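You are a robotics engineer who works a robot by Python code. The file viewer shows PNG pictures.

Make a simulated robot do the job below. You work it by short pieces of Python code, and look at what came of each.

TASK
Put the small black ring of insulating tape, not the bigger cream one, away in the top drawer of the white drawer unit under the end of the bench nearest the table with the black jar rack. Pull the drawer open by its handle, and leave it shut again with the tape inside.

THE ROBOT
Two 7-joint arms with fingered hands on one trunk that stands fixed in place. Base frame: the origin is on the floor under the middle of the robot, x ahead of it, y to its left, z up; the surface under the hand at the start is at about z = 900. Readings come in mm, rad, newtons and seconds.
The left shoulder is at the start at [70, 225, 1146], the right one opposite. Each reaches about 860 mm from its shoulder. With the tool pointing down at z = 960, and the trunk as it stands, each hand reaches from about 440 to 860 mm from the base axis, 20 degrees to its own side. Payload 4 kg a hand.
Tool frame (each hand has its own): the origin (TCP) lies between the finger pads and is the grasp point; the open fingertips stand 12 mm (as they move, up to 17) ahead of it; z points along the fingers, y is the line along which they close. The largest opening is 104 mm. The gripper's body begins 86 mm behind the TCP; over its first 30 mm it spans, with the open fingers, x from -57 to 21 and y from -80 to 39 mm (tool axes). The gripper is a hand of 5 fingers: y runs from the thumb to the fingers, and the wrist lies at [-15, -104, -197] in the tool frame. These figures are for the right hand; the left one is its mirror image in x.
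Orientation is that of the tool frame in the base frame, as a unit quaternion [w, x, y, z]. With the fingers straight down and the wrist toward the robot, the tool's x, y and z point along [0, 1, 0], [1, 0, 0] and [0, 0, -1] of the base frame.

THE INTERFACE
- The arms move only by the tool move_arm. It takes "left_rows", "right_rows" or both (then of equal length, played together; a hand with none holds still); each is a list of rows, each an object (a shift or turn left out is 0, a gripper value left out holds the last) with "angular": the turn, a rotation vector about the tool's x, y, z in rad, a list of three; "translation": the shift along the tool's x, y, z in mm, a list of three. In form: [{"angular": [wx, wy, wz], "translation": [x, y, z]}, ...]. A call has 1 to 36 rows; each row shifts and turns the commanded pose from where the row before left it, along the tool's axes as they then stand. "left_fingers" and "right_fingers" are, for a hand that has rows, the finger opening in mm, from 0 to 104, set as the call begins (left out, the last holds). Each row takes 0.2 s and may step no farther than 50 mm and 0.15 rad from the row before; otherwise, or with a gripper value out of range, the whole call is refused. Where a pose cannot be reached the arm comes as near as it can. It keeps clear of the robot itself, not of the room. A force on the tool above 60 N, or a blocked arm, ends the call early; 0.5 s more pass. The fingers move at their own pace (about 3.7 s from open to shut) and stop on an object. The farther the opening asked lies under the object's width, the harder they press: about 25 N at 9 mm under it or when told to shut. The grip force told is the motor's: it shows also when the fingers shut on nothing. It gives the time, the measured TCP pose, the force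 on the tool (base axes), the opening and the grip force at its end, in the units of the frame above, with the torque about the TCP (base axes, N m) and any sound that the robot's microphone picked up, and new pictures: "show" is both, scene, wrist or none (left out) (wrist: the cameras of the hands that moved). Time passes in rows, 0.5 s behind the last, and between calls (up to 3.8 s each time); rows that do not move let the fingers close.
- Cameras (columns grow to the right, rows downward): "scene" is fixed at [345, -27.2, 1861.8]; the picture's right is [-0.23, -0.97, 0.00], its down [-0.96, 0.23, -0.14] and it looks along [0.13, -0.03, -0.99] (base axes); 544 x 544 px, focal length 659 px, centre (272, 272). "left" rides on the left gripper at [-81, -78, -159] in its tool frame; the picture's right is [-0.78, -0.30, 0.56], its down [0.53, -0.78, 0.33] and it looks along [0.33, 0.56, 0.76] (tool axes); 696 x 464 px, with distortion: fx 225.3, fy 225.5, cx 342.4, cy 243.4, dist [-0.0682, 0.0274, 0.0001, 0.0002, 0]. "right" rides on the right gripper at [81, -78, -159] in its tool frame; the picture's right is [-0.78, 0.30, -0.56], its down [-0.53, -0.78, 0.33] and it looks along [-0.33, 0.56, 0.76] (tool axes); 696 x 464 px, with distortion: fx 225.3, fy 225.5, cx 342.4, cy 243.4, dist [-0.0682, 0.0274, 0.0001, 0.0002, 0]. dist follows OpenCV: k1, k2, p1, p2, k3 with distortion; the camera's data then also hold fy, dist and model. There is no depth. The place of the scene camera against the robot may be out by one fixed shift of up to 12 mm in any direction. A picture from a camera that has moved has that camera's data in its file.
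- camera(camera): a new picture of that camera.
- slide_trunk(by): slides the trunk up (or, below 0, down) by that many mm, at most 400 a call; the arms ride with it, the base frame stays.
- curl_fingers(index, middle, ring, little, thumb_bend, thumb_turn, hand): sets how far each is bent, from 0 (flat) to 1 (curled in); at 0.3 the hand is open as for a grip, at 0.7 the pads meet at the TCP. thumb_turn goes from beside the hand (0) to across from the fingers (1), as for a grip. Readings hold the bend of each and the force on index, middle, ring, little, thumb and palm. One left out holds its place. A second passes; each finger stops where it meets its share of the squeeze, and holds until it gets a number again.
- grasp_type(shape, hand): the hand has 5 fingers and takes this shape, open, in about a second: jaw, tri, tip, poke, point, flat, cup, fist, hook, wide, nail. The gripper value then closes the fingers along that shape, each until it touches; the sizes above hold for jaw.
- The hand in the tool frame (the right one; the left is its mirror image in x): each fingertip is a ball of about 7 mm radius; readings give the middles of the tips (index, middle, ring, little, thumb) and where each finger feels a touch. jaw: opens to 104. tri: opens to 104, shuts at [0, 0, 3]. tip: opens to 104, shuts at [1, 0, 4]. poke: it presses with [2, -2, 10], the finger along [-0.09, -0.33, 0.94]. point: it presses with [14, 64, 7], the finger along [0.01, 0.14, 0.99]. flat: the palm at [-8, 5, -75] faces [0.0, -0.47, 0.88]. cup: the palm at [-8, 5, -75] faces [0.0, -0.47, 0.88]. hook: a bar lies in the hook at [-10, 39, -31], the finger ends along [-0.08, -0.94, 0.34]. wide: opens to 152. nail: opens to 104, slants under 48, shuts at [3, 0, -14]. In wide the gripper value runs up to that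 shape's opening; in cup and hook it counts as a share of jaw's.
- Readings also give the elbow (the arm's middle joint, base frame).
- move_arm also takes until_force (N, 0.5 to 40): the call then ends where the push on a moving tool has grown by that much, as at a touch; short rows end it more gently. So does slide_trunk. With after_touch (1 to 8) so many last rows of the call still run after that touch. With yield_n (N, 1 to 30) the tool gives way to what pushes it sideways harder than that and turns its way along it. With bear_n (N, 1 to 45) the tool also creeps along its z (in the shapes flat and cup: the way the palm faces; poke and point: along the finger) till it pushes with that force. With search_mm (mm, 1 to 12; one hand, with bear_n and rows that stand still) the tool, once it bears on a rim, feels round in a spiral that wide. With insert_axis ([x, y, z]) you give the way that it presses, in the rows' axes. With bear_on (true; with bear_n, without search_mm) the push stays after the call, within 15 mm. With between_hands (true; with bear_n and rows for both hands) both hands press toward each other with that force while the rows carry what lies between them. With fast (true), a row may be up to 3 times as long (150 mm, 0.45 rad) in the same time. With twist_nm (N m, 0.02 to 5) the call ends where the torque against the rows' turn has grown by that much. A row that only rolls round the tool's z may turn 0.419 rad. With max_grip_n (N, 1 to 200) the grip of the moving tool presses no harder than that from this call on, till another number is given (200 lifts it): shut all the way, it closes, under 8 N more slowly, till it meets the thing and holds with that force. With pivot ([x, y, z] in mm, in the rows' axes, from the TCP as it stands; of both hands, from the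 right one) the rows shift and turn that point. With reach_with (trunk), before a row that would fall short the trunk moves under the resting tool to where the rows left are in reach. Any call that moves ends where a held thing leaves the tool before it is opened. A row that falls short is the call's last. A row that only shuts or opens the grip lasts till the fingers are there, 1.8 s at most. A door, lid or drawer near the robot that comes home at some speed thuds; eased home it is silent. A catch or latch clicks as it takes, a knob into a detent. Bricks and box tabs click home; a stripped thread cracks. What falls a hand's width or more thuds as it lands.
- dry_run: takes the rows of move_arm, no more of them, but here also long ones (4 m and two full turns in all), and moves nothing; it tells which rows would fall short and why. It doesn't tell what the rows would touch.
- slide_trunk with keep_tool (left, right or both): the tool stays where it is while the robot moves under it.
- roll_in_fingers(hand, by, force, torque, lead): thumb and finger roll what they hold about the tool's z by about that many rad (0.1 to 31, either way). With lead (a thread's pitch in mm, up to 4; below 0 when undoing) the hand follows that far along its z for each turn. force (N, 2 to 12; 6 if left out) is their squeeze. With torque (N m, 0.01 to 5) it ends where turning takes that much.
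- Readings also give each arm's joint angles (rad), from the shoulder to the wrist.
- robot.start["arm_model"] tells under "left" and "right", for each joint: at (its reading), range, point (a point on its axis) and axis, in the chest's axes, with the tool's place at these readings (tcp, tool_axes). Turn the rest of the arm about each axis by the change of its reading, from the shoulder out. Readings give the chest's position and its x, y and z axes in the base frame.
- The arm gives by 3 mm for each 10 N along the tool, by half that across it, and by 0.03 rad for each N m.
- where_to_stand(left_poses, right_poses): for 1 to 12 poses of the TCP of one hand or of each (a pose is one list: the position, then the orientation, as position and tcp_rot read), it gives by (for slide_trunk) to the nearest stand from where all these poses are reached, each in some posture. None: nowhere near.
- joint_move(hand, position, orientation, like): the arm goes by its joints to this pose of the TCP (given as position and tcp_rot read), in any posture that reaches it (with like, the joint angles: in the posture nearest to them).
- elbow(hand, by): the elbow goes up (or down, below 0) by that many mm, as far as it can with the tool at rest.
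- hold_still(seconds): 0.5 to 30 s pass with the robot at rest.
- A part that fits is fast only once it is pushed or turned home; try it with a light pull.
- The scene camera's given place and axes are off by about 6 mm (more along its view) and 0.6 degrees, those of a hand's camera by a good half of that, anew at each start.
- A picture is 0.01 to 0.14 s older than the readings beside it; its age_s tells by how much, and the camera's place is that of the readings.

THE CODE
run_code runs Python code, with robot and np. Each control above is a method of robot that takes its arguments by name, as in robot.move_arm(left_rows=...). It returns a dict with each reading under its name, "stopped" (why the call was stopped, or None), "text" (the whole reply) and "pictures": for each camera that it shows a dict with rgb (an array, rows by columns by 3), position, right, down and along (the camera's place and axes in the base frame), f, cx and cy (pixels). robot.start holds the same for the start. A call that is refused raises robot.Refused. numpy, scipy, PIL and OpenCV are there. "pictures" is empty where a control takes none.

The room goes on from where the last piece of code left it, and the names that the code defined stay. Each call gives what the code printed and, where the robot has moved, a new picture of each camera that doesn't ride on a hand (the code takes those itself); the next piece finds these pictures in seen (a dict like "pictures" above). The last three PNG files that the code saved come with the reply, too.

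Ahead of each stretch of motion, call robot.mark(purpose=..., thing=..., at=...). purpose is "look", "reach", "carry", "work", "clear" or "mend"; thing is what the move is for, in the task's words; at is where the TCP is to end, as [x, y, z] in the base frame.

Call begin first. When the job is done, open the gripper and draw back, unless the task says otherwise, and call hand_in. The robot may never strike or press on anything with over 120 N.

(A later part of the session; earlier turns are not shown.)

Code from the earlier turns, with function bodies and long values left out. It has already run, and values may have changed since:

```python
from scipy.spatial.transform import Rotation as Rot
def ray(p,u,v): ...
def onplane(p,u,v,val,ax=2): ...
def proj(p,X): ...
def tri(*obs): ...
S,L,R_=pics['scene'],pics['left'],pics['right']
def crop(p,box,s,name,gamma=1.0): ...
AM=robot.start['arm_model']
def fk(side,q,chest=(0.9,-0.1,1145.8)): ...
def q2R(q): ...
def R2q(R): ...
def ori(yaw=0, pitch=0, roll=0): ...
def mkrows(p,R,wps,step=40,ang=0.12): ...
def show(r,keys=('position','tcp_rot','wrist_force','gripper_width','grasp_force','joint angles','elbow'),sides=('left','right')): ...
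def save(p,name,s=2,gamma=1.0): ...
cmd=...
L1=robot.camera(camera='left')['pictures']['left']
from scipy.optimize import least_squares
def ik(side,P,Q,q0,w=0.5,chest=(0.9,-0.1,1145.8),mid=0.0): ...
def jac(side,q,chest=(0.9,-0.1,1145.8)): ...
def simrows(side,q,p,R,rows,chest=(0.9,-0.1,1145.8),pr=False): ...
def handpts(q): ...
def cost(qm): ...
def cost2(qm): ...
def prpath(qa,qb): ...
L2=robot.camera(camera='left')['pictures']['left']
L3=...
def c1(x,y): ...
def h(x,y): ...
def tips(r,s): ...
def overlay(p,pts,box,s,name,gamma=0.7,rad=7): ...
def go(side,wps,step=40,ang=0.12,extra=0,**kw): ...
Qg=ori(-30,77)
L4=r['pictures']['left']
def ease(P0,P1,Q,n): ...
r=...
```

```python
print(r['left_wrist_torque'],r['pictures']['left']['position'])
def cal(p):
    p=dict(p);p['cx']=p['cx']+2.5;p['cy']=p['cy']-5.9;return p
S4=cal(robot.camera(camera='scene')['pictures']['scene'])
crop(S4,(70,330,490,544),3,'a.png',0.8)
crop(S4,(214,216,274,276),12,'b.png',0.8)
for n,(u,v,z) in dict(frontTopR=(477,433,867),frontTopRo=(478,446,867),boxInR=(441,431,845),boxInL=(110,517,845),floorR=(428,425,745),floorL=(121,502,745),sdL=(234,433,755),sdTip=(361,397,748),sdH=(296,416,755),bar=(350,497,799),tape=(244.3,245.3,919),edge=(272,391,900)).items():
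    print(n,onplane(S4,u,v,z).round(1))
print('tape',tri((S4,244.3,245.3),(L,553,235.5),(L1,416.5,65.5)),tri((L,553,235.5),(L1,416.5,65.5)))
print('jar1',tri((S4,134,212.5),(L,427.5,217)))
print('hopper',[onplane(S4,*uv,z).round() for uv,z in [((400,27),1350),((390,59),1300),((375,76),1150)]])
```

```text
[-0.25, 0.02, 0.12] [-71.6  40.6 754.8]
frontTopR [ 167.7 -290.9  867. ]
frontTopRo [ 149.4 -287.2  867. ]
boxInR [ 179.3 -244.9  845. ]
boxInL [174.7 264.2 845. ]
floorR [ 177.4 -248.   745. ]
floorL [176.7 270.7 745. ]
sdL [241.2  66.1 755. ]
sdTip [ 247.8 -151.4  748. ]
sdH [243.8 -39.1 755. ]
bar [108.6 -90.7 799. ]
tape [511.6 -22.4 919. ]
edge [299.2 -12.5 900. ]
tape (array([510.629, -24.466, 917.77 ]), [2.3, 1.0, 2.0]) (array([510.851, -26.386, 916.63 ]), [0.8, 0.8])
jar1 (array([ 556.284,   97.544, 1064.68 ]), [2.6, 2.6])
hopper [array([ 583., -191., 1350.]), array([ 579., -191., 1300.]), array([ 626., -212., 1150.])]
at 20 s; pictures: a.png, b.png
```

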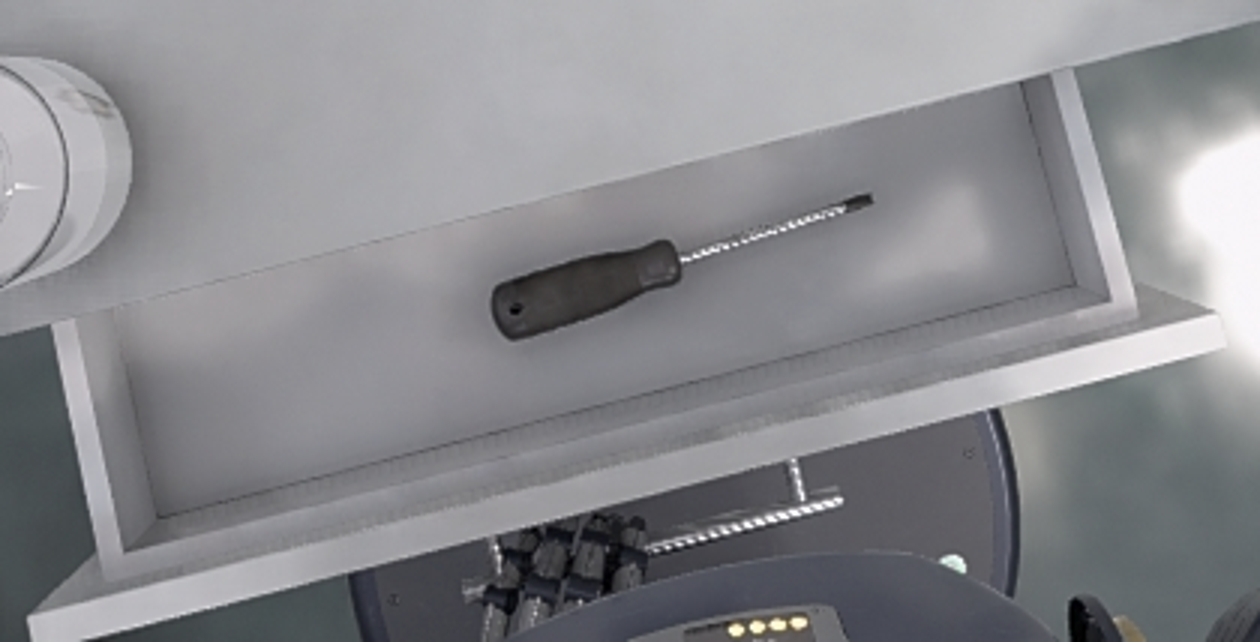

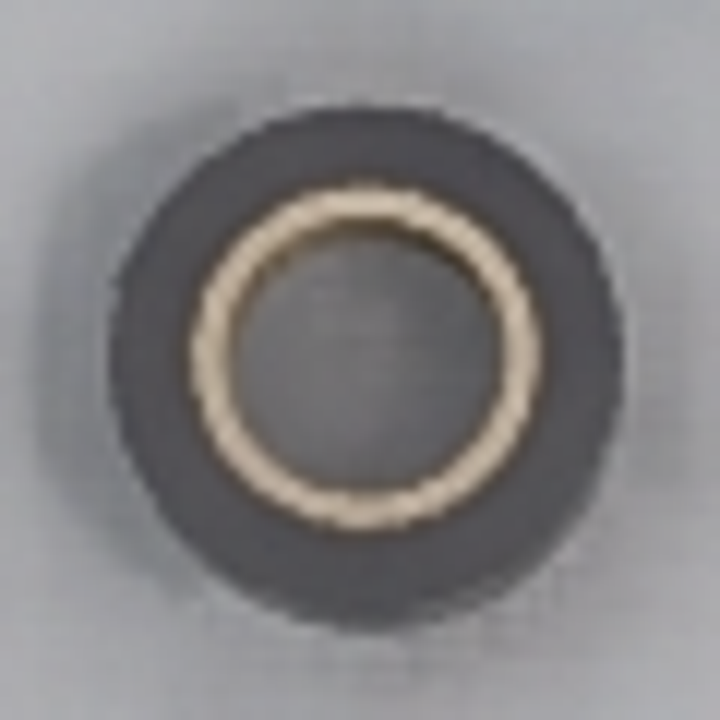

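```python
print('head corners',tri((S4,349,79),(R_,*h(592,215))),tri((S4,404,68),(R_,*h(708,313))))
print('hopper rim',tri((S4,400,27),(L3,*h(650,264))))
print('chest',onplane(L3,*h(680,65),975),onplane(L3,*h(820,92),975),onplane(L2,*h(838,137),975),onplane(S4,300,519,975))
qr=np.array(r['right_joint angles']);Qt=ori(30,0)
W=[([490,-200,1070],ori(12,0)),([503,-35,985],Qt),([509,-21,917],Qt),([500,-21,960],Qt),([330,60,950],ori(75,0)),([235,125,930],ori(97,0)),([228,140,850],ori(97,0)),([228,140,770],ori(92,0))]
rows=mkrows(*cmd['right'],W,45,0.14);print(len(rows))
o=simrows('right',qr,*cmd['right'],rows,pr=True)
print(robot.dry_run(right_rows=rows)['text'])
```

```text
head corners (array([ 638.517, -186.603, 1123.478]), [2.1, 2.1]) (array([ 636.655, -251.674, 1124.662]), [2.9, 2.9])
hopper rim (array([ 582.983, -225.707, 1311.227]), [28.5, 28.5])
chest [128.221  40.253 975.   ] [132.674 -54.053 975.   ] [139.782  59.471 975.   ] [136.477 -10.658 975.   ]
24
[ 519. -265. 1084.] [ 1.24  0.95 -0.67  2.01 -2.    1.76 -2.43] elb [ 267. -486. 1094.] wr [ 416. -288. 1281.] 0.0
[ 505. -233. 1077.] [ 1.23  0.91 -0.69  2.08 -1.99  1.77 -2.39] elb [ 277. -477. 1089.] wr [ 403. -262. 1274.] 0.0
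[ 490. -200. 1070.] [ 1.23  0.86 -0.71  2.14 -1.98  1.78 -2.35] elb [ 289. -466. 1085.] wr [ 391. -236. 1267.] 0.0
[ 493. -167. 1053.] [ 1.22  0.79 -0.76  2.14 -2.03  1.75 -2.35] elb [ 304. -449. 1075.] wr [ 396. -210. 1250.] 0.0
[ 495. -134. 1036.] [ 1.2   0.71 -0.82  2.13 -2.08  1.72 -2.35] elb [ 317. -430. 1065.] wr [ 401. -183. 1233.] 0.0
[ 498. -101. 1019.] [ 1.19  0.64 -0.87  2.11 -2.13  1.69 -2.37] elb [ 330. -409. 1055.] wr [ 407. -155. 1216.] 0.0
[ 500.  -68. 1002.] [ 1.17  0.56 -0.92  2.07 -2.18  1.65 -2.39] elb [ 340. -388. 1046.] wr [ 414. -128. 1199.] 0.0
[503. -35. 985.] [ 1.16  0.49 -0.98  2.03 -2.22  1.61 -2.41] elb [ 350. -366. 1038.] wr [ 420. -100. 1182.] 0.0
[506. -28. 951.] [ 1.1   0.49 -1.02  2.01 -2.3   1.54 -2.41] elb [ 343. -365. 1020.] wr [ 423.  -93. 1148.] 0.0
[509. -21. 917.] [ 1.05  0.48 -1.07  1.99 -2.37  1.48 -2.41] elb [ 336. -362. 1004.] wr [ 426.  -86. 1114.] 0.0
[500. -21. 960.] [ 1.12  0.47 -1.02  2.02 -2.29  1.58 -2.39] elb [ 348. -358. 1024.] wr [ 417.  -86. 1157.] 0.0
[472.  -8. 958.] [ 1.11  0.46 -1.03  2.09 -2.25  1.56 -2.45] elb [ 346. -358. 1020.] wr [ 398.  -83. 1156.] 0.0
[443.   6. 957.] [ 1.1   0.46 -1.04  2.14 -2.2   1.54 -2.5 ] elb [ 346. -355. 1017.] wr [ 380.  -78. 1154.] 0.0
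[415.  19. 955.] [ 1.09  0.44 -1.05  2.19 -2.16  1.52 -2.56] elb [ 347. -350. 1013.] wr [ 363.  -73. 1152.] 0.0
[387.  33. 953.] [ 1.09  0.42 -1.07  2.22 -2.12  1.5  -2.62] elb [ 349. -342. 1010.] wr [ 347.  -65. 1151.] 0.0
[358.  46. 952.] [ 1.08  0.38 -1.09  2.25 -2.09  1.49 -2.67] elb [ 351. -332. 1008.] wr [ 332.  -56. 1149.] 0.0
[330.  60. 950.] [ 1.08  0.34 -1.12  2.27 -2.05  1.47 -2.73] elb [ 355. -318. 1005.] wr [ 317.  -45. 1147.] 0.0
[298.  82. 943.] [ 1.08  0.27 -1.17  2.28 -2.05  1.46 -2.77] elb [ 359. -294.  999.] wr [ 299.  -24. 1141.] 0.0
[267. 103. 937.] [ 1.07  0.18 -1.23  2.27 -2.05  1.44 -2.81] elb [ 362. -267.  994.] wr [ 281.   -1. 1134.] 0.0
[235. 125. 930.] [ 1.06  0.1  -1.29  2.24 -2.05  1.43 -2.86] elb [ 362. -237.  990.] wr [ 263.   23. 1127.] 0.0
[231. 132. 890.] [ 0.99  0.11 -1.38  2.21 -2.15  1.36 -2.9 ] elb [ 350. -242.  969.] wr [ 259.   31. 1087.] 0.0
[228. 140. 850.] [ 0.93  0.12 -1.46  2.16 -2.25  1.29 -2.93] elb [ 336. -246.  950.] wr [ 256.   38. 1047.] 0.0
[228. 140. 810.] [ 0.86  0.15 -1.52  2.12 -2.36  1.23 -2.93] elb [ 320. -256.  931.] wr [ 251.   37. 1007.] 0.0
[228. 140. 770.] [ 0.79  0.18 -1.58  2.07 -2.46  1.15 -2.93] elb [ 303. -265.  914.] wr [247.  36. 967.] 0.0
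every row is in reach
right fingertips at the last pose, as now bent (base frame): [[220.0, 199.0, 767.0], [237.0, 201.0, 766.0], [254.0, 201.0, 770.0], [269.0, 200.0, 789.0], [230.0, 82.0, 768.0]]
at 20 s; pictures: scene
```

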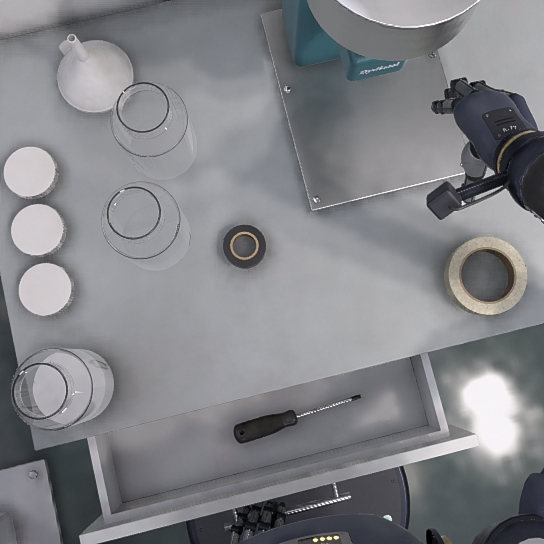

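```python
def ik_e(side,P,Q,q0,ez):
    rg=np.array(AM[side]['range'])
    def f(q):
        p,R,pts=fk(side,q)
        return np.r_[p-P,300*Rot.from_matrix(Q.T@R).as_rotvec(),0.2*(pts[3][2]-ez)]
    s=least_squares(f,q0,bounds=(rg[:,0]+0.01,rg[:,1]-0.01));return s.x,np.linalg.norm(s.fun)
Pa=np.array([500,-40,990.])
for ez in (1120,1170,1220):
    qa,e=ik_e('right',Pa,Qt,np.array([1.16,0.49,-0.98,2.03,-2.22,1.61,-2.41]),ez);print(ez,qa,e)
    o=simrows('right',qa,Pa,Qt,mkrows(Pa,Qt,W[2:],45,0.14))
    for i in (1,-5,-3,-1): print('   ',o[i][0].round(2),o[i][1].round(),round(o[i][3],1))
qa,e=ik_e('right',Pa,Qt,qa,1170)
for t in np.linspace(0,1,7):
    p,R,pts=fk('right',qr+(qa-qr)*t);print(p.round(),R[:,2].round(2),pts[3].round(),pts[5].round(),(p+R@[-10,74,-20]).round())
for x in (215,200,180):
    print(x,robot.dry_run(right_rows=mkrows(*cmd['right'],W[:5]+[([x,80,930],ori(90,0))],45,0.14))['text'].split('\n')[0][:150])
```

```text
1120 [ 1.459  0.619 -1.307  2.042 -2.059  1.372 -2.258] 2.1293567719915402e-13
    [ 1.34  0.57 -1.4   1.99 -2.24  1.27 -2.22] [ 352. -386. 1082.] 0.0
    [ 1.35  0.15 -1.49  2.24 -1.96  1.14 -2.73] [ 393. -254. 1077.] 0.0
    [ 1.21  0.12 -1.66  2.16 -2.18  1.06 -2.74] [ 378. -246. 1027.] 0.0
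    [ 1.04  0.15 -1.79  2.07 -2.43  0.98 -2.7 ] [ 353. -256.  976.] 0.0
1170 [ 1.655  0.643 -1.532  2.042 -1.986  1.219 -2.181] 3.9151775639931726e-13
    [ 1.52  0.58 -1.62  1.99 -2.18  1.14 -2.12] [ 358. -389. 1132.] 0.0
    [ 1.54  0.15 -1.62  2.24 -1.92  0.96 -2.65] [ 400. -255. 1135.] 0.0
    [ 1.38  0.1  -1.79  2.16 -2.17  0.9  -2.62] [ 394. -238. 1079.] 0.0
    [ 1.19  0.11 -1.91  2.07 -2.44  0.88 -2.54] [ 375. -242. 1017.] 0.0
1220 [ 1.854  0.631 -1.759  2.042 -1.922  1.062 -2.112] 7.811613578569041e-14
    [ 1.71  0.55 -1.83  1.99 -2.13  1.   -2.01] [ 359. -382. 1182.] 0.0
    [ 1.73  0.13 -1.75  2.24 -1.89  0.77 -2.56] [ 397. -249. 1195.] 0.0
    [ 1.54  0.05 -1.9   2.16 -2.18  0.76 -2.48] [ 401. -224. 1130.] 0.0
    [ 1.32  0.06 -2.01  2.07 -2.46  0.78 -2.39] [ 389. -226. 1056.] 0.0
[ 534. -297. 1090.] [ 0.  0. -1.] [ 260. -492. 1099.] [ 430. -312. 1287.] [ 608. -307. 1110.]
[ 544. -246. 1079.] [ 0.02  0.01 -1.  ] [ 278. -479. 1106.] [ 438. -272. 1274.] [ 618. -249. 1100.]
[ 546. -195. 1066.] [ 0.03  0.02 -1.  ] [ 295. -466. 1115.] [ 441. -232. 1260.] [ 620. -191. 1089.]
[ 542. -147. 1051.] [ 0.03  0.02 -1.  ] [ 311. -452. 1126.] [ 439. -195. 1244.] [ 615. -137. 1074.]
[ 532. -104. 1034.] [ 0.03  0.02 -1.  ] [ 324. -437. 1139.] [ 434. -160. 1227.] [ 604.  -88. 1056.]
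[ 518.  -68. 1013.] [ 0.02  0.02 -1.  ] [ 336. -422. 1154.] [ 426. -130. 1208.] [ 588.  -46. 1035.]
[500. -40. 990.] [-0.  0. -1.] [ 346. -407. 1170.] [ 417. -105. 1187.] [ 569.  -12. 1010.]
215 every row is in reach
200 every row is in reach
180 every row is in reach
at 20 s; pictures: scene
```

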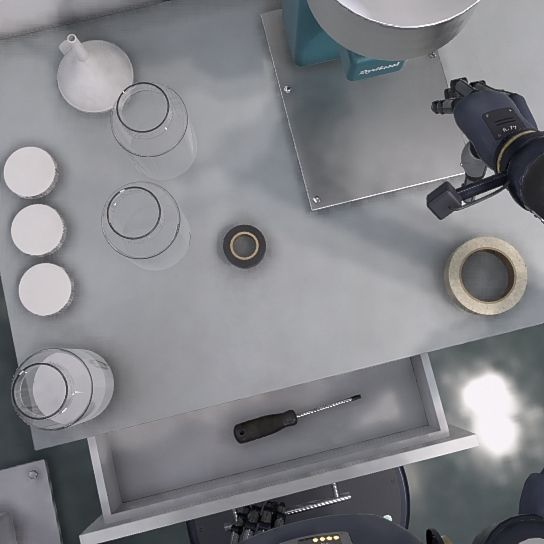

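```python
Pa=np.array([470,-55,985.])
qa,e=ik_e('right',Pa,Qt,qa,1200)
mx=max((lambda p,R,_:(p+R@[-10,74,-20])[0])(*fk('right',qr+(qa-qr)*t)) for t in np.linspace(0,1,15));print(qa,e,mx)
assert mx<615
robot.mark(purpose='reach',thing='small black ring of insulating tape',at=[510,-22,917])
r=robot.grasp_type(shape='tri',hand='right');print(r['right_fingertips'],r['right_bend'])
r=robot.joint_move(hand='right',position=Pa.tolist(),orientation=R2q(Qt),like=qa.tolist());show(r)
cmd['right']=(Pa,Qt)
R1=robot.camera(camera='right')['pictures']['right']
ring=lambda c,rad,n=12:[np.array(c)+rad*np.array([np.cos(a),np.sin(a),0]) for a in np.arange(n)*2*np.pi/n]
overlay(R1,ring([511,-24,918],31),(150,150,450,420),4,'a.png',1.0,1)
overlay(R1,tips(r,'right'),(150,150,450,420),4,'b.png',0.7)
```

```text
[ 1.786  0.709 -1.682  2.168 -1.975  1.141 -2.078] 3.907005013473233e-13 615.6325828385447
Traceback (most recent call last):
  File "code24", line 5, in <module>
    assert mx<615
           ^^^^^^
AssertionError
at 20 s; pictures: none, as the robot has not moved
```

```python
robot.mark(purpose='reach',thing='small black ring of insulating tape',at=[510,-22,917])
r=robot.grasp_type(shape='tri',hand='right');print(r['right_fingertips'],r['right_bend'])
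r=robot.joint_move(hand='right',position=Pa.tolist(),orientation=R2q(Qt),like=qa.tolist());show(r)
cmd['right']=(Pa,Qt)
R1=robot.camera(camera='right')['pictures']['right']
ring=lambda c,rad,n=12:[np.array(c)+rad*np.array([np.cos(a),np.sin(a),0]) for a in np.arange(n)*2*np.pi/n]
overlay(R1,ring([511,-24,918],31),(150,150,450,420),4,'a.png',1.0,1)
overlay(R1,tips(r,'right'),(150,150,450,420),4,'b.png',0.7)
```

```text
[[8.6, 58.2, 3.2], [-8.7, 59.0, 4.4], [-25.0, -7.2, -53.7], [-35.3, -8.7, -57.5], [-0.2, -59.2, 2.1]] [0.31, 0.3, 0.94, 0.93, 0.3, 0.97]
t 24.0 stopped None
left {'position': [119.0, 27.2, 795.5], 'tcp_rot': [0.539, 0.675, 0.396, 0.311], 'wrist_force': [5.0, 2.3, -5.2], 'gripper_width': 1.6, 'grasp_force': 25.3, 'joint angles': [-0.511, 0.646, -1.311, 1.773, 0.538, 1.358, -0.874], 'elbow': [-60.0, 407.6, 900.7]}
right {'position': [470.6, -54.8, 986.0], 'tcp_rot': [0.001, 0.501, 0.865, 0.001], 'wrist_force': [-0.3, -0.2, -0.9], 'gripper_width': 102.1, 'grasp_force': 0.1, 'joint angles': [1.761, 0.712, -1.648, 2.169, -1.977, 1.166, -2.087], 'elbow': [325.8, -424.5, 1192.5]}
chest position: [1.3, 1.3, 1144.4]
at 24 s; pictures: scene, a.png, b.png
```

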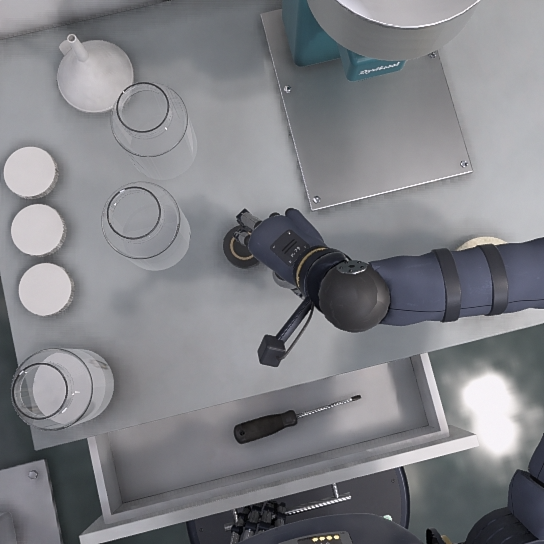

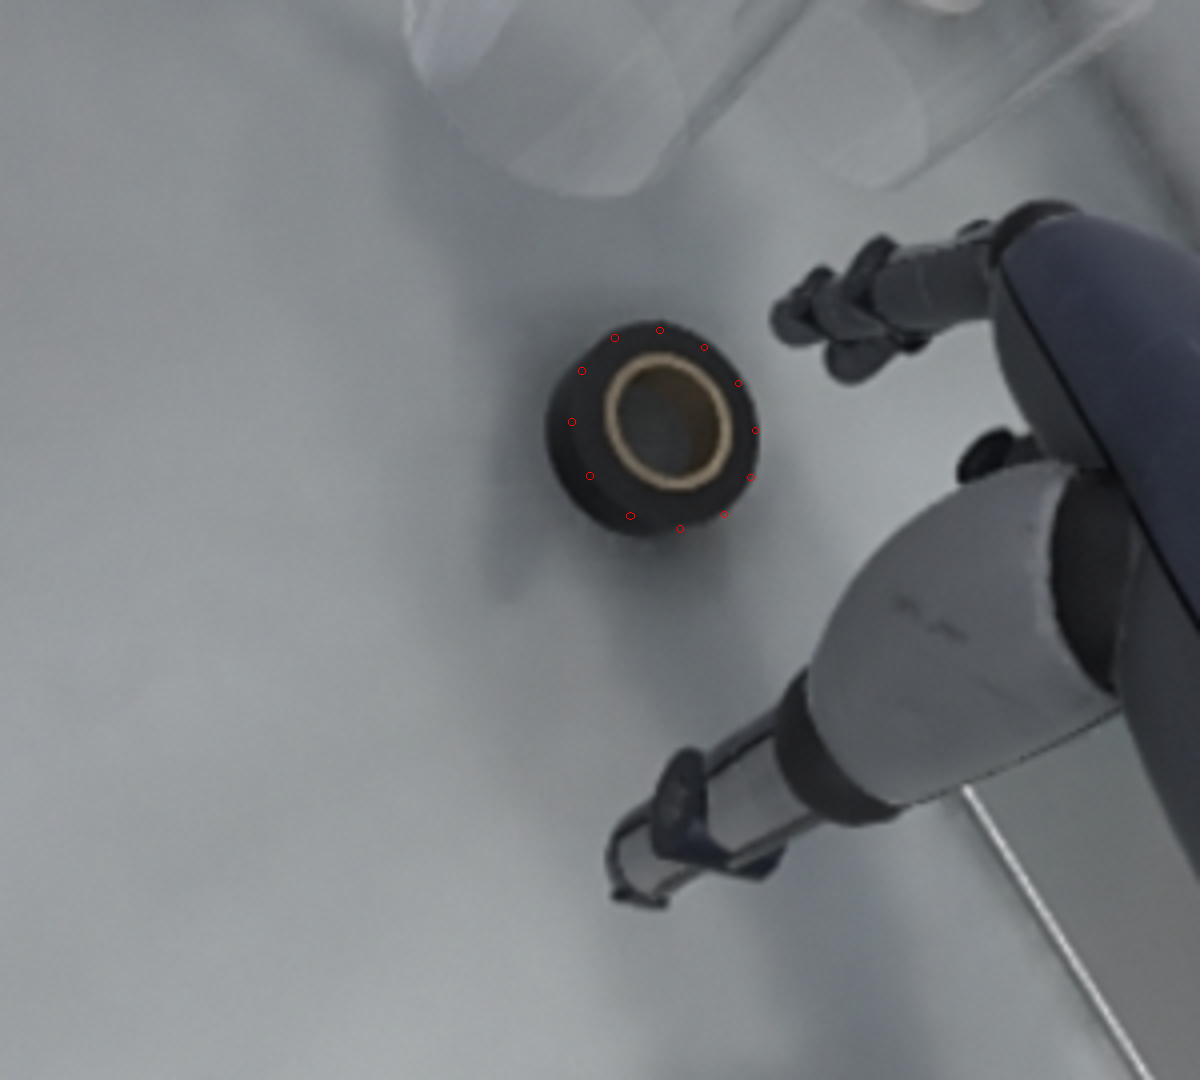

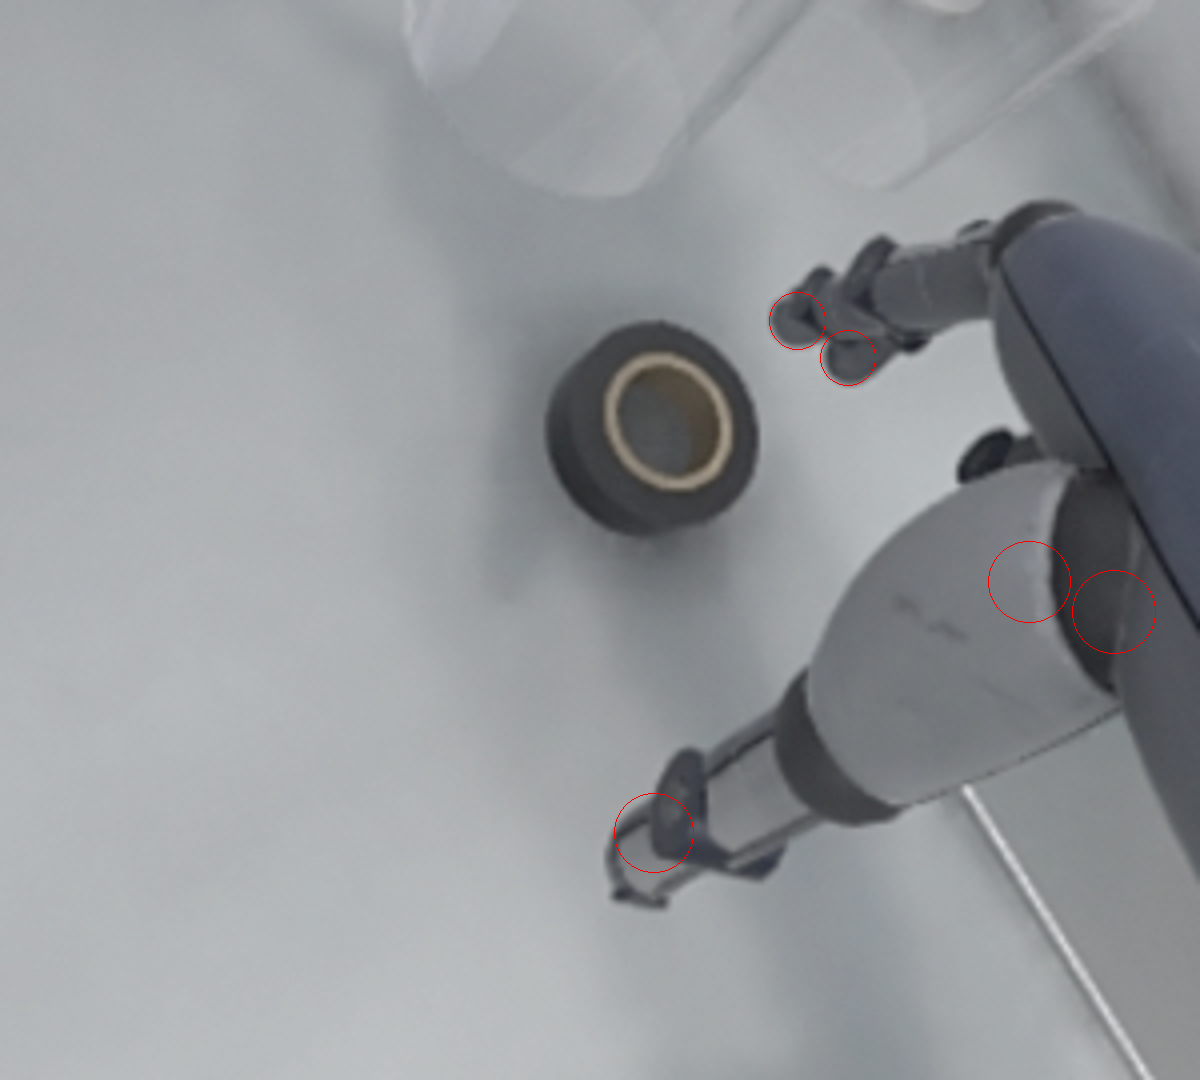

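```python
T=onplane(R1,150+668/4-.5,150+420/4-.5,919);print(T,tri((R1,150+668/4-.5,150+420/4-.5),(S4,244.3,245.3),(L,553,235.5),(L1,416.5,65.5)))
T=(T+np.array([511,-24,919]))/2
r=go('right',[([T[0]-12,T[1]-9,962],Qt),([T[0]-2,T[1]-1.5,944],Qt),([T[0],T[1],930],Qt),([T[0],T[1],920],Qt),([T[0],T[1],915],Qt)],step=22,right_fingers=82,show='wrist')
print(tips(r,'right'))
crop(r['pictures']['right'],(200,170,450,400),4,'a.png',0.8)
if r['stopped'] is None and abs(r['right_wrist_force'][2])<6:
    r=go('right',[cmd['right']],extra=5,right_fingers=45,max_grip_n=12,show='wrist')
    print(tips(r,'right'),r['right_touch'])
    crop(r['pictures']['right'],(200,170,450,400),4,'b.png',0.8)
```

```text
[511.015 -22.083 919.   ] (array([510.512, -23.641, 918.531]), [1.7, 1.6, 1.5, 2.7])
t 25.5 stopped None
right {'position': [509.4, -23.6, 914.5], 'tcp_rot': [-0.001, 0.501, 0.865, 0.0], 'wrist_force': [0.4, 0.0, 0.6], 'gripper_width': 81.0, 'grasp_force': 0.2, 'joint angles': [1.611, 0.579, -1.721, 1.99, -2.154, 1.07, -2.072], 'elbow': [358.3, -390.7, 1155.6]}
chest position: [1.3, 1.3, 1144.4]
ff [0.1, 0.1, 0.0, 0.0, 0.1, 0.0]
[[546.96    7.985 910.767]
 [555.111  -8.436 910.436]
 [515.737 -48.203 968.764]
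 [520.582 -59.043 976.645]
 [467.029 -48.822 910.948]]
t 27.5 stopped None
right {'position': [511.0, -23.9, 914.5], 'tcp_rot': [0.001, 0.501, 0.865, 0.001], 'wrist_force': [0.7, -1.0, 0.6], 'gripper_width': 53.4, 'grasp_force': 12.3, 'joint angles': [1.611, 0.581, -1.721, 1.99, -2.155, 1.068, -2.072], 'elbow': [358.3, -390.7, 1155.6]}
chest position: [1.3, 1.3, 1144.4]
ff [5.9, 5.4, 0.0, 0.0, 11.1, 0.0]
[[535.963   1.138 910.186]
 [545.007 -15.231 910.399]
 [518.099 -48.48  978.002]
 [523.148 -57.915 983.709]
 [479.942 -41.489 911.702]] [[7.9, 28.7, 4.3], [-8.2, 28.9, 4.7], None, None, [1.5, -30.8, 3.0]]
at 28 s; pictures: scene, a.png, b.png
```

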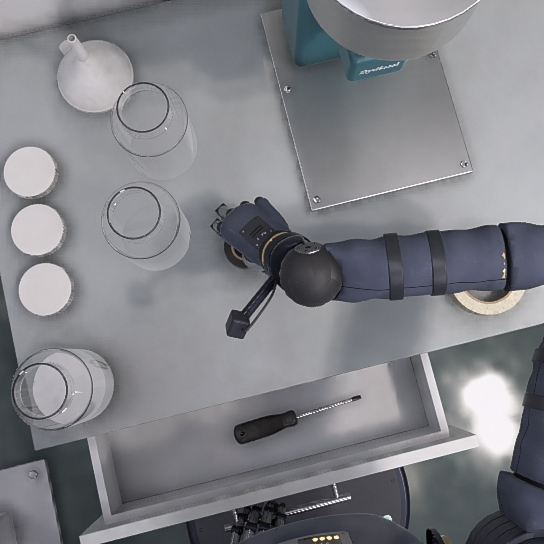

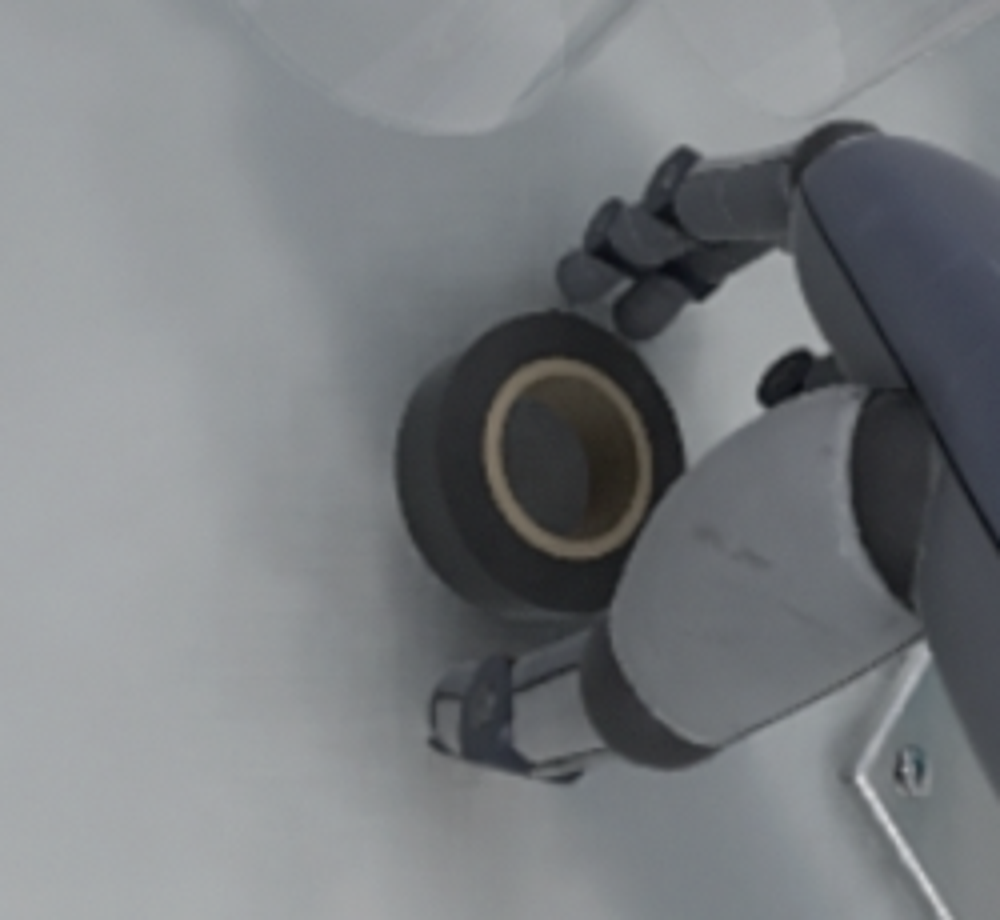

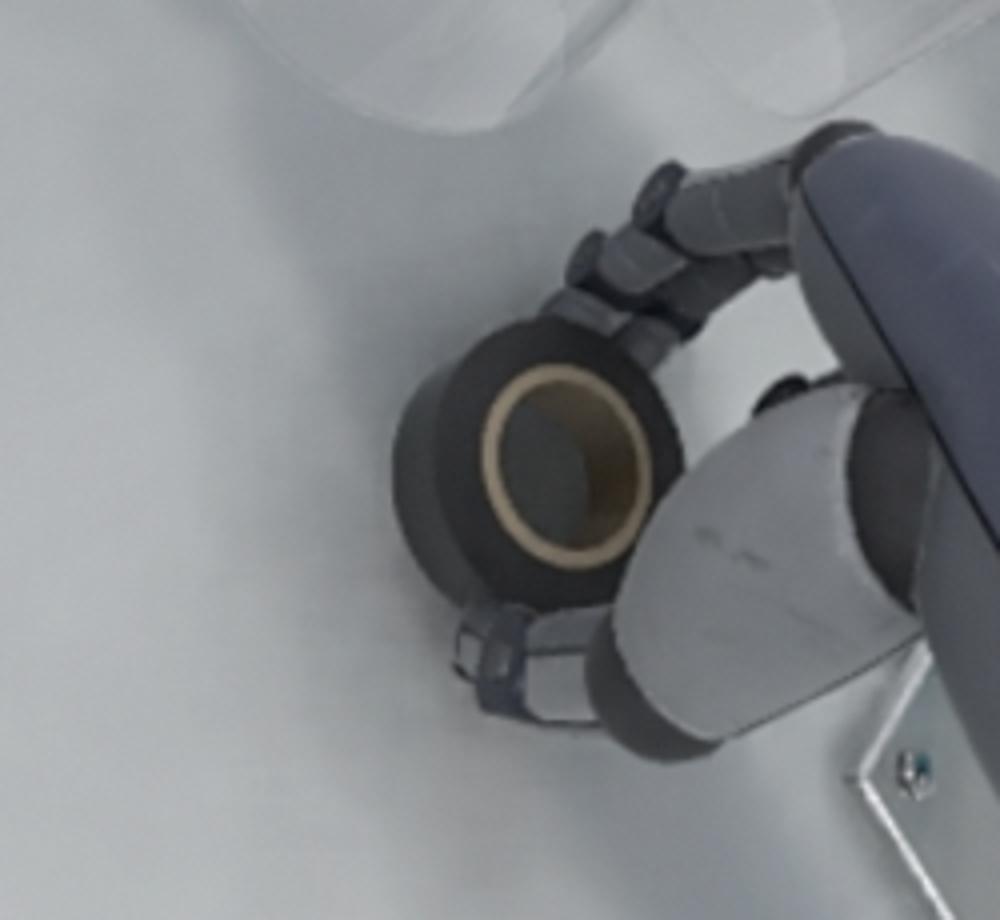

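```python
Qd=ori(97,0)
W=[([509,-23,925],Qt),([495,-18,948],ori(33,0)),([340,70,955],ori(78,0)),([255,132,945],ori(97,0)),([233,148,925],ori(99,0)),([228,150,905],ori(98,0))]
rows=mkrows(*cmd['right'],W+[([226,150,765],ori(92,0))],35,0.13)
o=simrows('right',r['right_joint angles'],*cmd['right'],rows);print(o[-1])
d=robot.dry_run(right_rows=rows);print(d['text'].split('\n')[0])
if 'every row is in reach' in d['text']:
    robot.mark(purpose='carry',thing='small black ring of insulating tape',at=[226,150,770])
    r=go('right',W,step=35,ang=0.13,show='wrist')
    R2=r['pictures']['right'];save(R2,'a.png')
```

```text
(array([ 1.249,  0.05 , -1.971,  2.034, -2.454,  0.822, -2.454]), array([ 381.804, -223.125, 1034.029]), array([244.636,  46.126, 962.221]), np.float64(8.442535985234223e-05))
every row is in reach
t 31.0 stopped None
right {'position': [228.3, 152.9, 904.3], 'tcp_rot': [-0.003, -0.069, 0.998, 0.0], 'wrist_force': [-1.1, -0.1, -0.1], 'gripper_width': 53.4, 'grasp_force': 11.7, 'joint angles': [1.581, 0.049, -1.719, 2.166, -1.962, 0.864, -2.595], 'elbow': [401.5, -222.2, 1145.5]}
chest position: [0.4, 0.1, 1143.8]
ff [5.9, 5.8, 0.0, 0.0, 11.2, 0.0]
at 31 s; pictures: scene, a.png
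```

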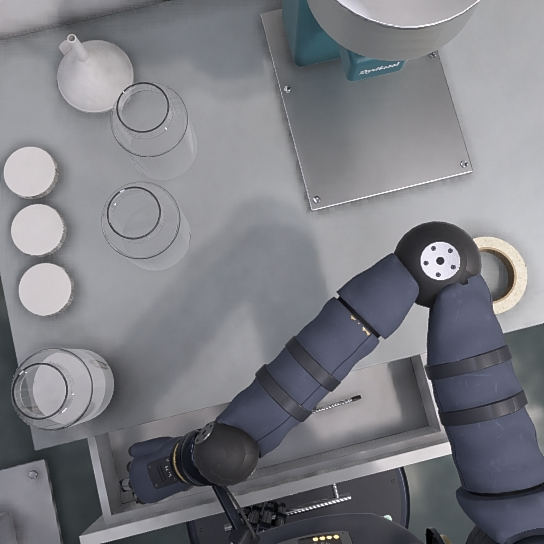

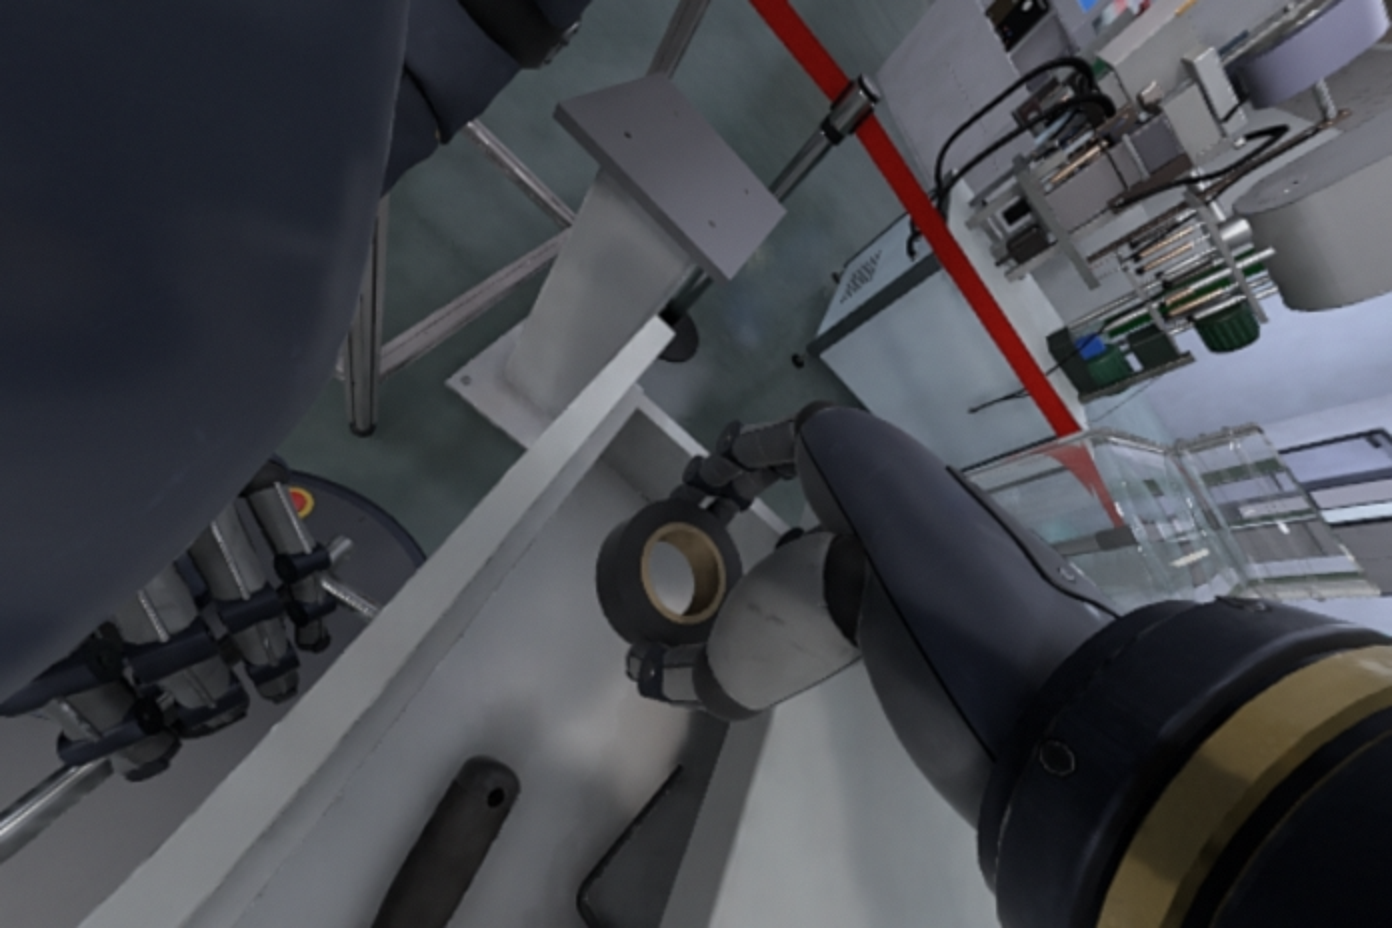

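```python
def c4(x,y): return (70+x/3-.5,330+y/3-.5)
print('floor corner',tri((S4,*c4(159,517)),(R2,*h(600,456))))
print('box corner',tri((S4,*c4(123,551)),(R2,*h(637,406))))
print('sd hole',tri((S4,*c4(516,309)),(R2,*h(496,797))))
print('front corner',tri((S4,*c4(30,617)),(R2,*h(675,333))))
for z in (745,760): print('key',onplane(R2,*h(682,766),z),onplane(R2,*h(582,895),z),'sd end',onplane(R2,*h(495,757),z+14))
print('edge',onplane(R2,*h(772,720),900),onplane(R2,*h(712,920),900))
```

```text
floor corner (array([181.138, 260.874, 770.977]), [1.0, 1.0])
box corner (array([176.897, 265.701, 835.509]), [1.5, 1.5])
sd hole (array([242.425,  49.389, 795.575]), [1.7, 1.7])
front corner (array([163.654, 304.93 , 870.138]), [1.0, 1.0])
key [369.287 113.487 745.   ] [336.45   22.844 745.   ] sd end [240.442  61.665 759.   ]
key [359.382 111.148 760.   ] [328.091  24.772 760.   ] sd end [236.427  61.771 774.   ]
edge [302.094 124.608 900.   ] [302.136  52.203 900.   ]
at 31 s; pictures: none, as the robot has not moved
```

```python
Qp=ori(94,0)
r=go('right',[([228,150,830],ori(97,0)),([228,150,808],ori(95,0)),([228,150,798],Qp)],step=20)
if r['stopped'] is None and np.linalg.norm(r['right_wrist_force'])<4:
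    r=go('right',[([228,150,765],Qp)],step=3,until_force=2.5,show='wrist')
    save(r['pictures']['right'],'a.png',gamma=0.8);print(r['right_touch'],r['right_wrist_torque'])
```

```text
t 32.8 stopped None
right {'position': [228.1, 150.2, 798.3], 'tcp_rot': [-0.001, -0.037, 0.999, 0.0], 'wrist_force': [-0.9, 0.3, -0.3], 'gripper_width': 53.4, 'grasp_force': 12.2, 'joint angles': [1.339, 0.051, -1.916, 2.082, -2.327, 0.827, -2.503], 'elbow': [388.0, -224.0, 1060.8]}
chest position: [0.4, 0.2, 1143.8]
ff [5.9, 5.7, 0.0, 0.0, 11.2, 0.0]
t 35.3 stopped stopped in row 10 (right hand): the force on the tool changed by as much as was asked; the commanded pose now lies on the row's line, as far along as the tool got
right {'position': [227.7, 148.0, 774.8], 'tcp_rot': [-0.001, -0.034, 0.999, -0.001], 'wrist_force': [-1.1, -0.1, 1.9], 'gripper_width': 53.4, 'grasp_force': 11.9, 'joint angles': [1.288, 0.056, -1.955, 2.049, -2.388, 0.808, -2.501], 'elbow': [385.7, -227.5, 1044.2]}
chest position: [0.0, 0.0, 1143.8]
ff [6.1, 6.1, 0.1, 0.0, 11.5, 0.1]
[[8.2, 28.7, 3.8], [-8.8, 28.7, 3.6], None, None, [1.4, -31.7, 3.1]] [0.01, 0.0, 0.0]
at 35 s; pictures: scene, a.png
```

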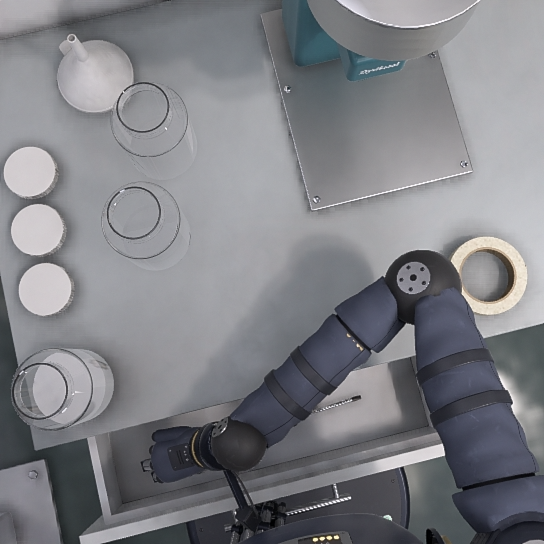

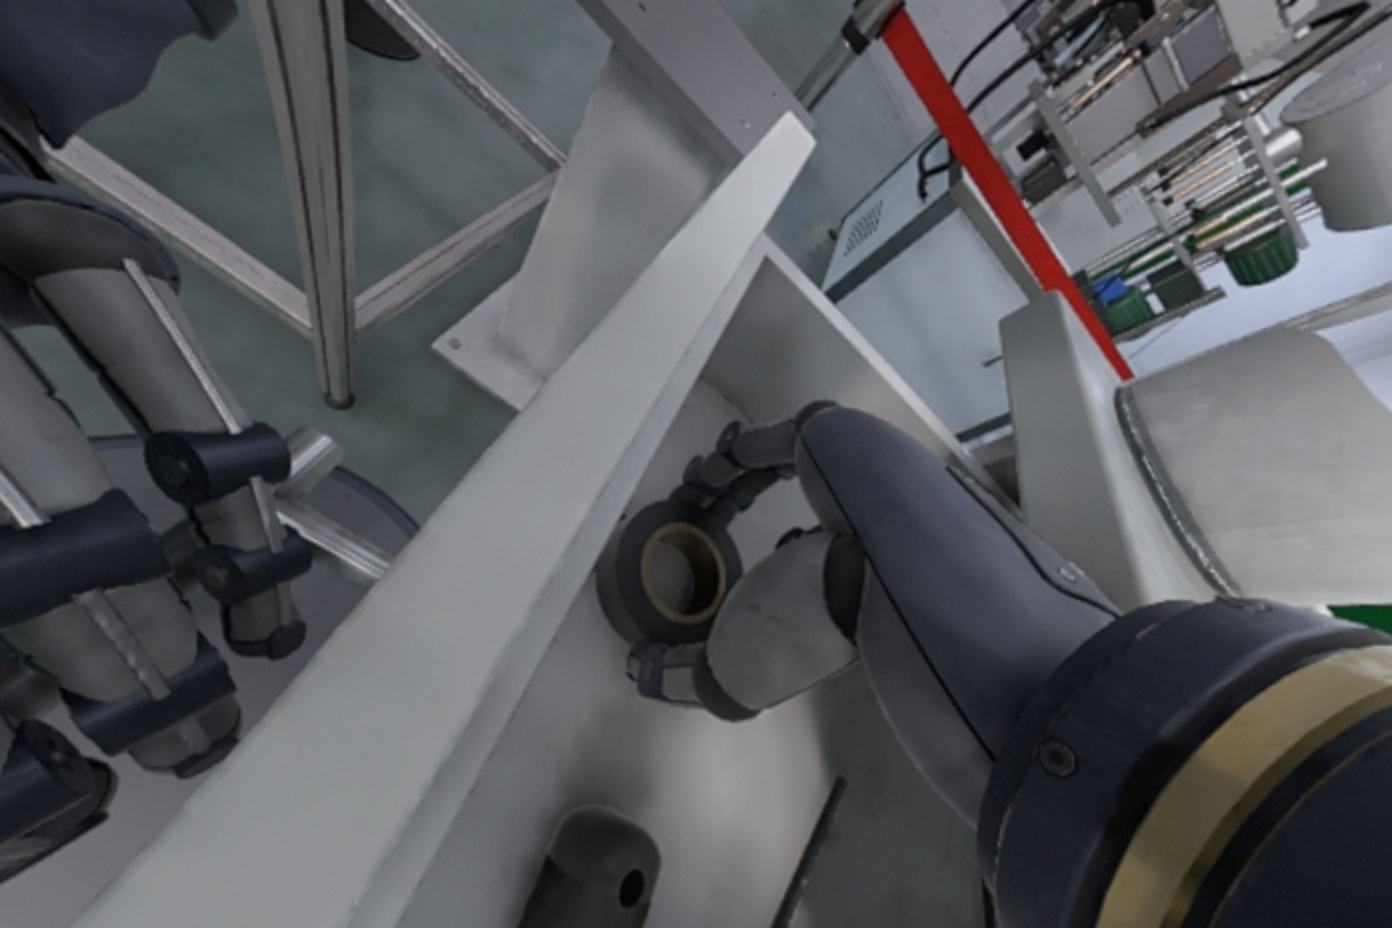

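```python
robot.mark(purpose='clear',thing='small black ring of insulating tape',at=[400,-20,1000])
P,Q=cmd['right']
r=go('right',[(P,Q),(P,Q),(P,Q),(P,Q),(P+[0,0,8],Q),(P+[0,0,25],Q),([228,149,830],ori(97,0)),([228,149,905],ori(98,0)),([245,135,945],ori(97,0)),([400,-20,1000],ori(60,0))],step=35,right_fingers=76)
crop(robot.camera(camera='scene')['pictures']['scene'],(70,330,490,544),3,'a.png',0.8)
```

```text
t 40.4 stopped None
right {'position': [398.2, -21.2, 1001.3], 'tcp_rot': [0.002, 0.259, 0.966, 0.0], 'wrist_force': [0.1, 0.0, 0.1], 'gripper_width': 76.7, 'grasp_force': 0.0, 'joint angles': [1.792, 0.723, -1.602, 2.255, -1.71, 0.993, -2.555], 'elbow': [323.9, -430.2, 1197.6]}
chest position: [0.4, -0.4, 1142.0]
ff [0.0, 0.1, 0.0, 0.1, 0.0, 0.1]
at 40 s; pictures: scene, a.png
```

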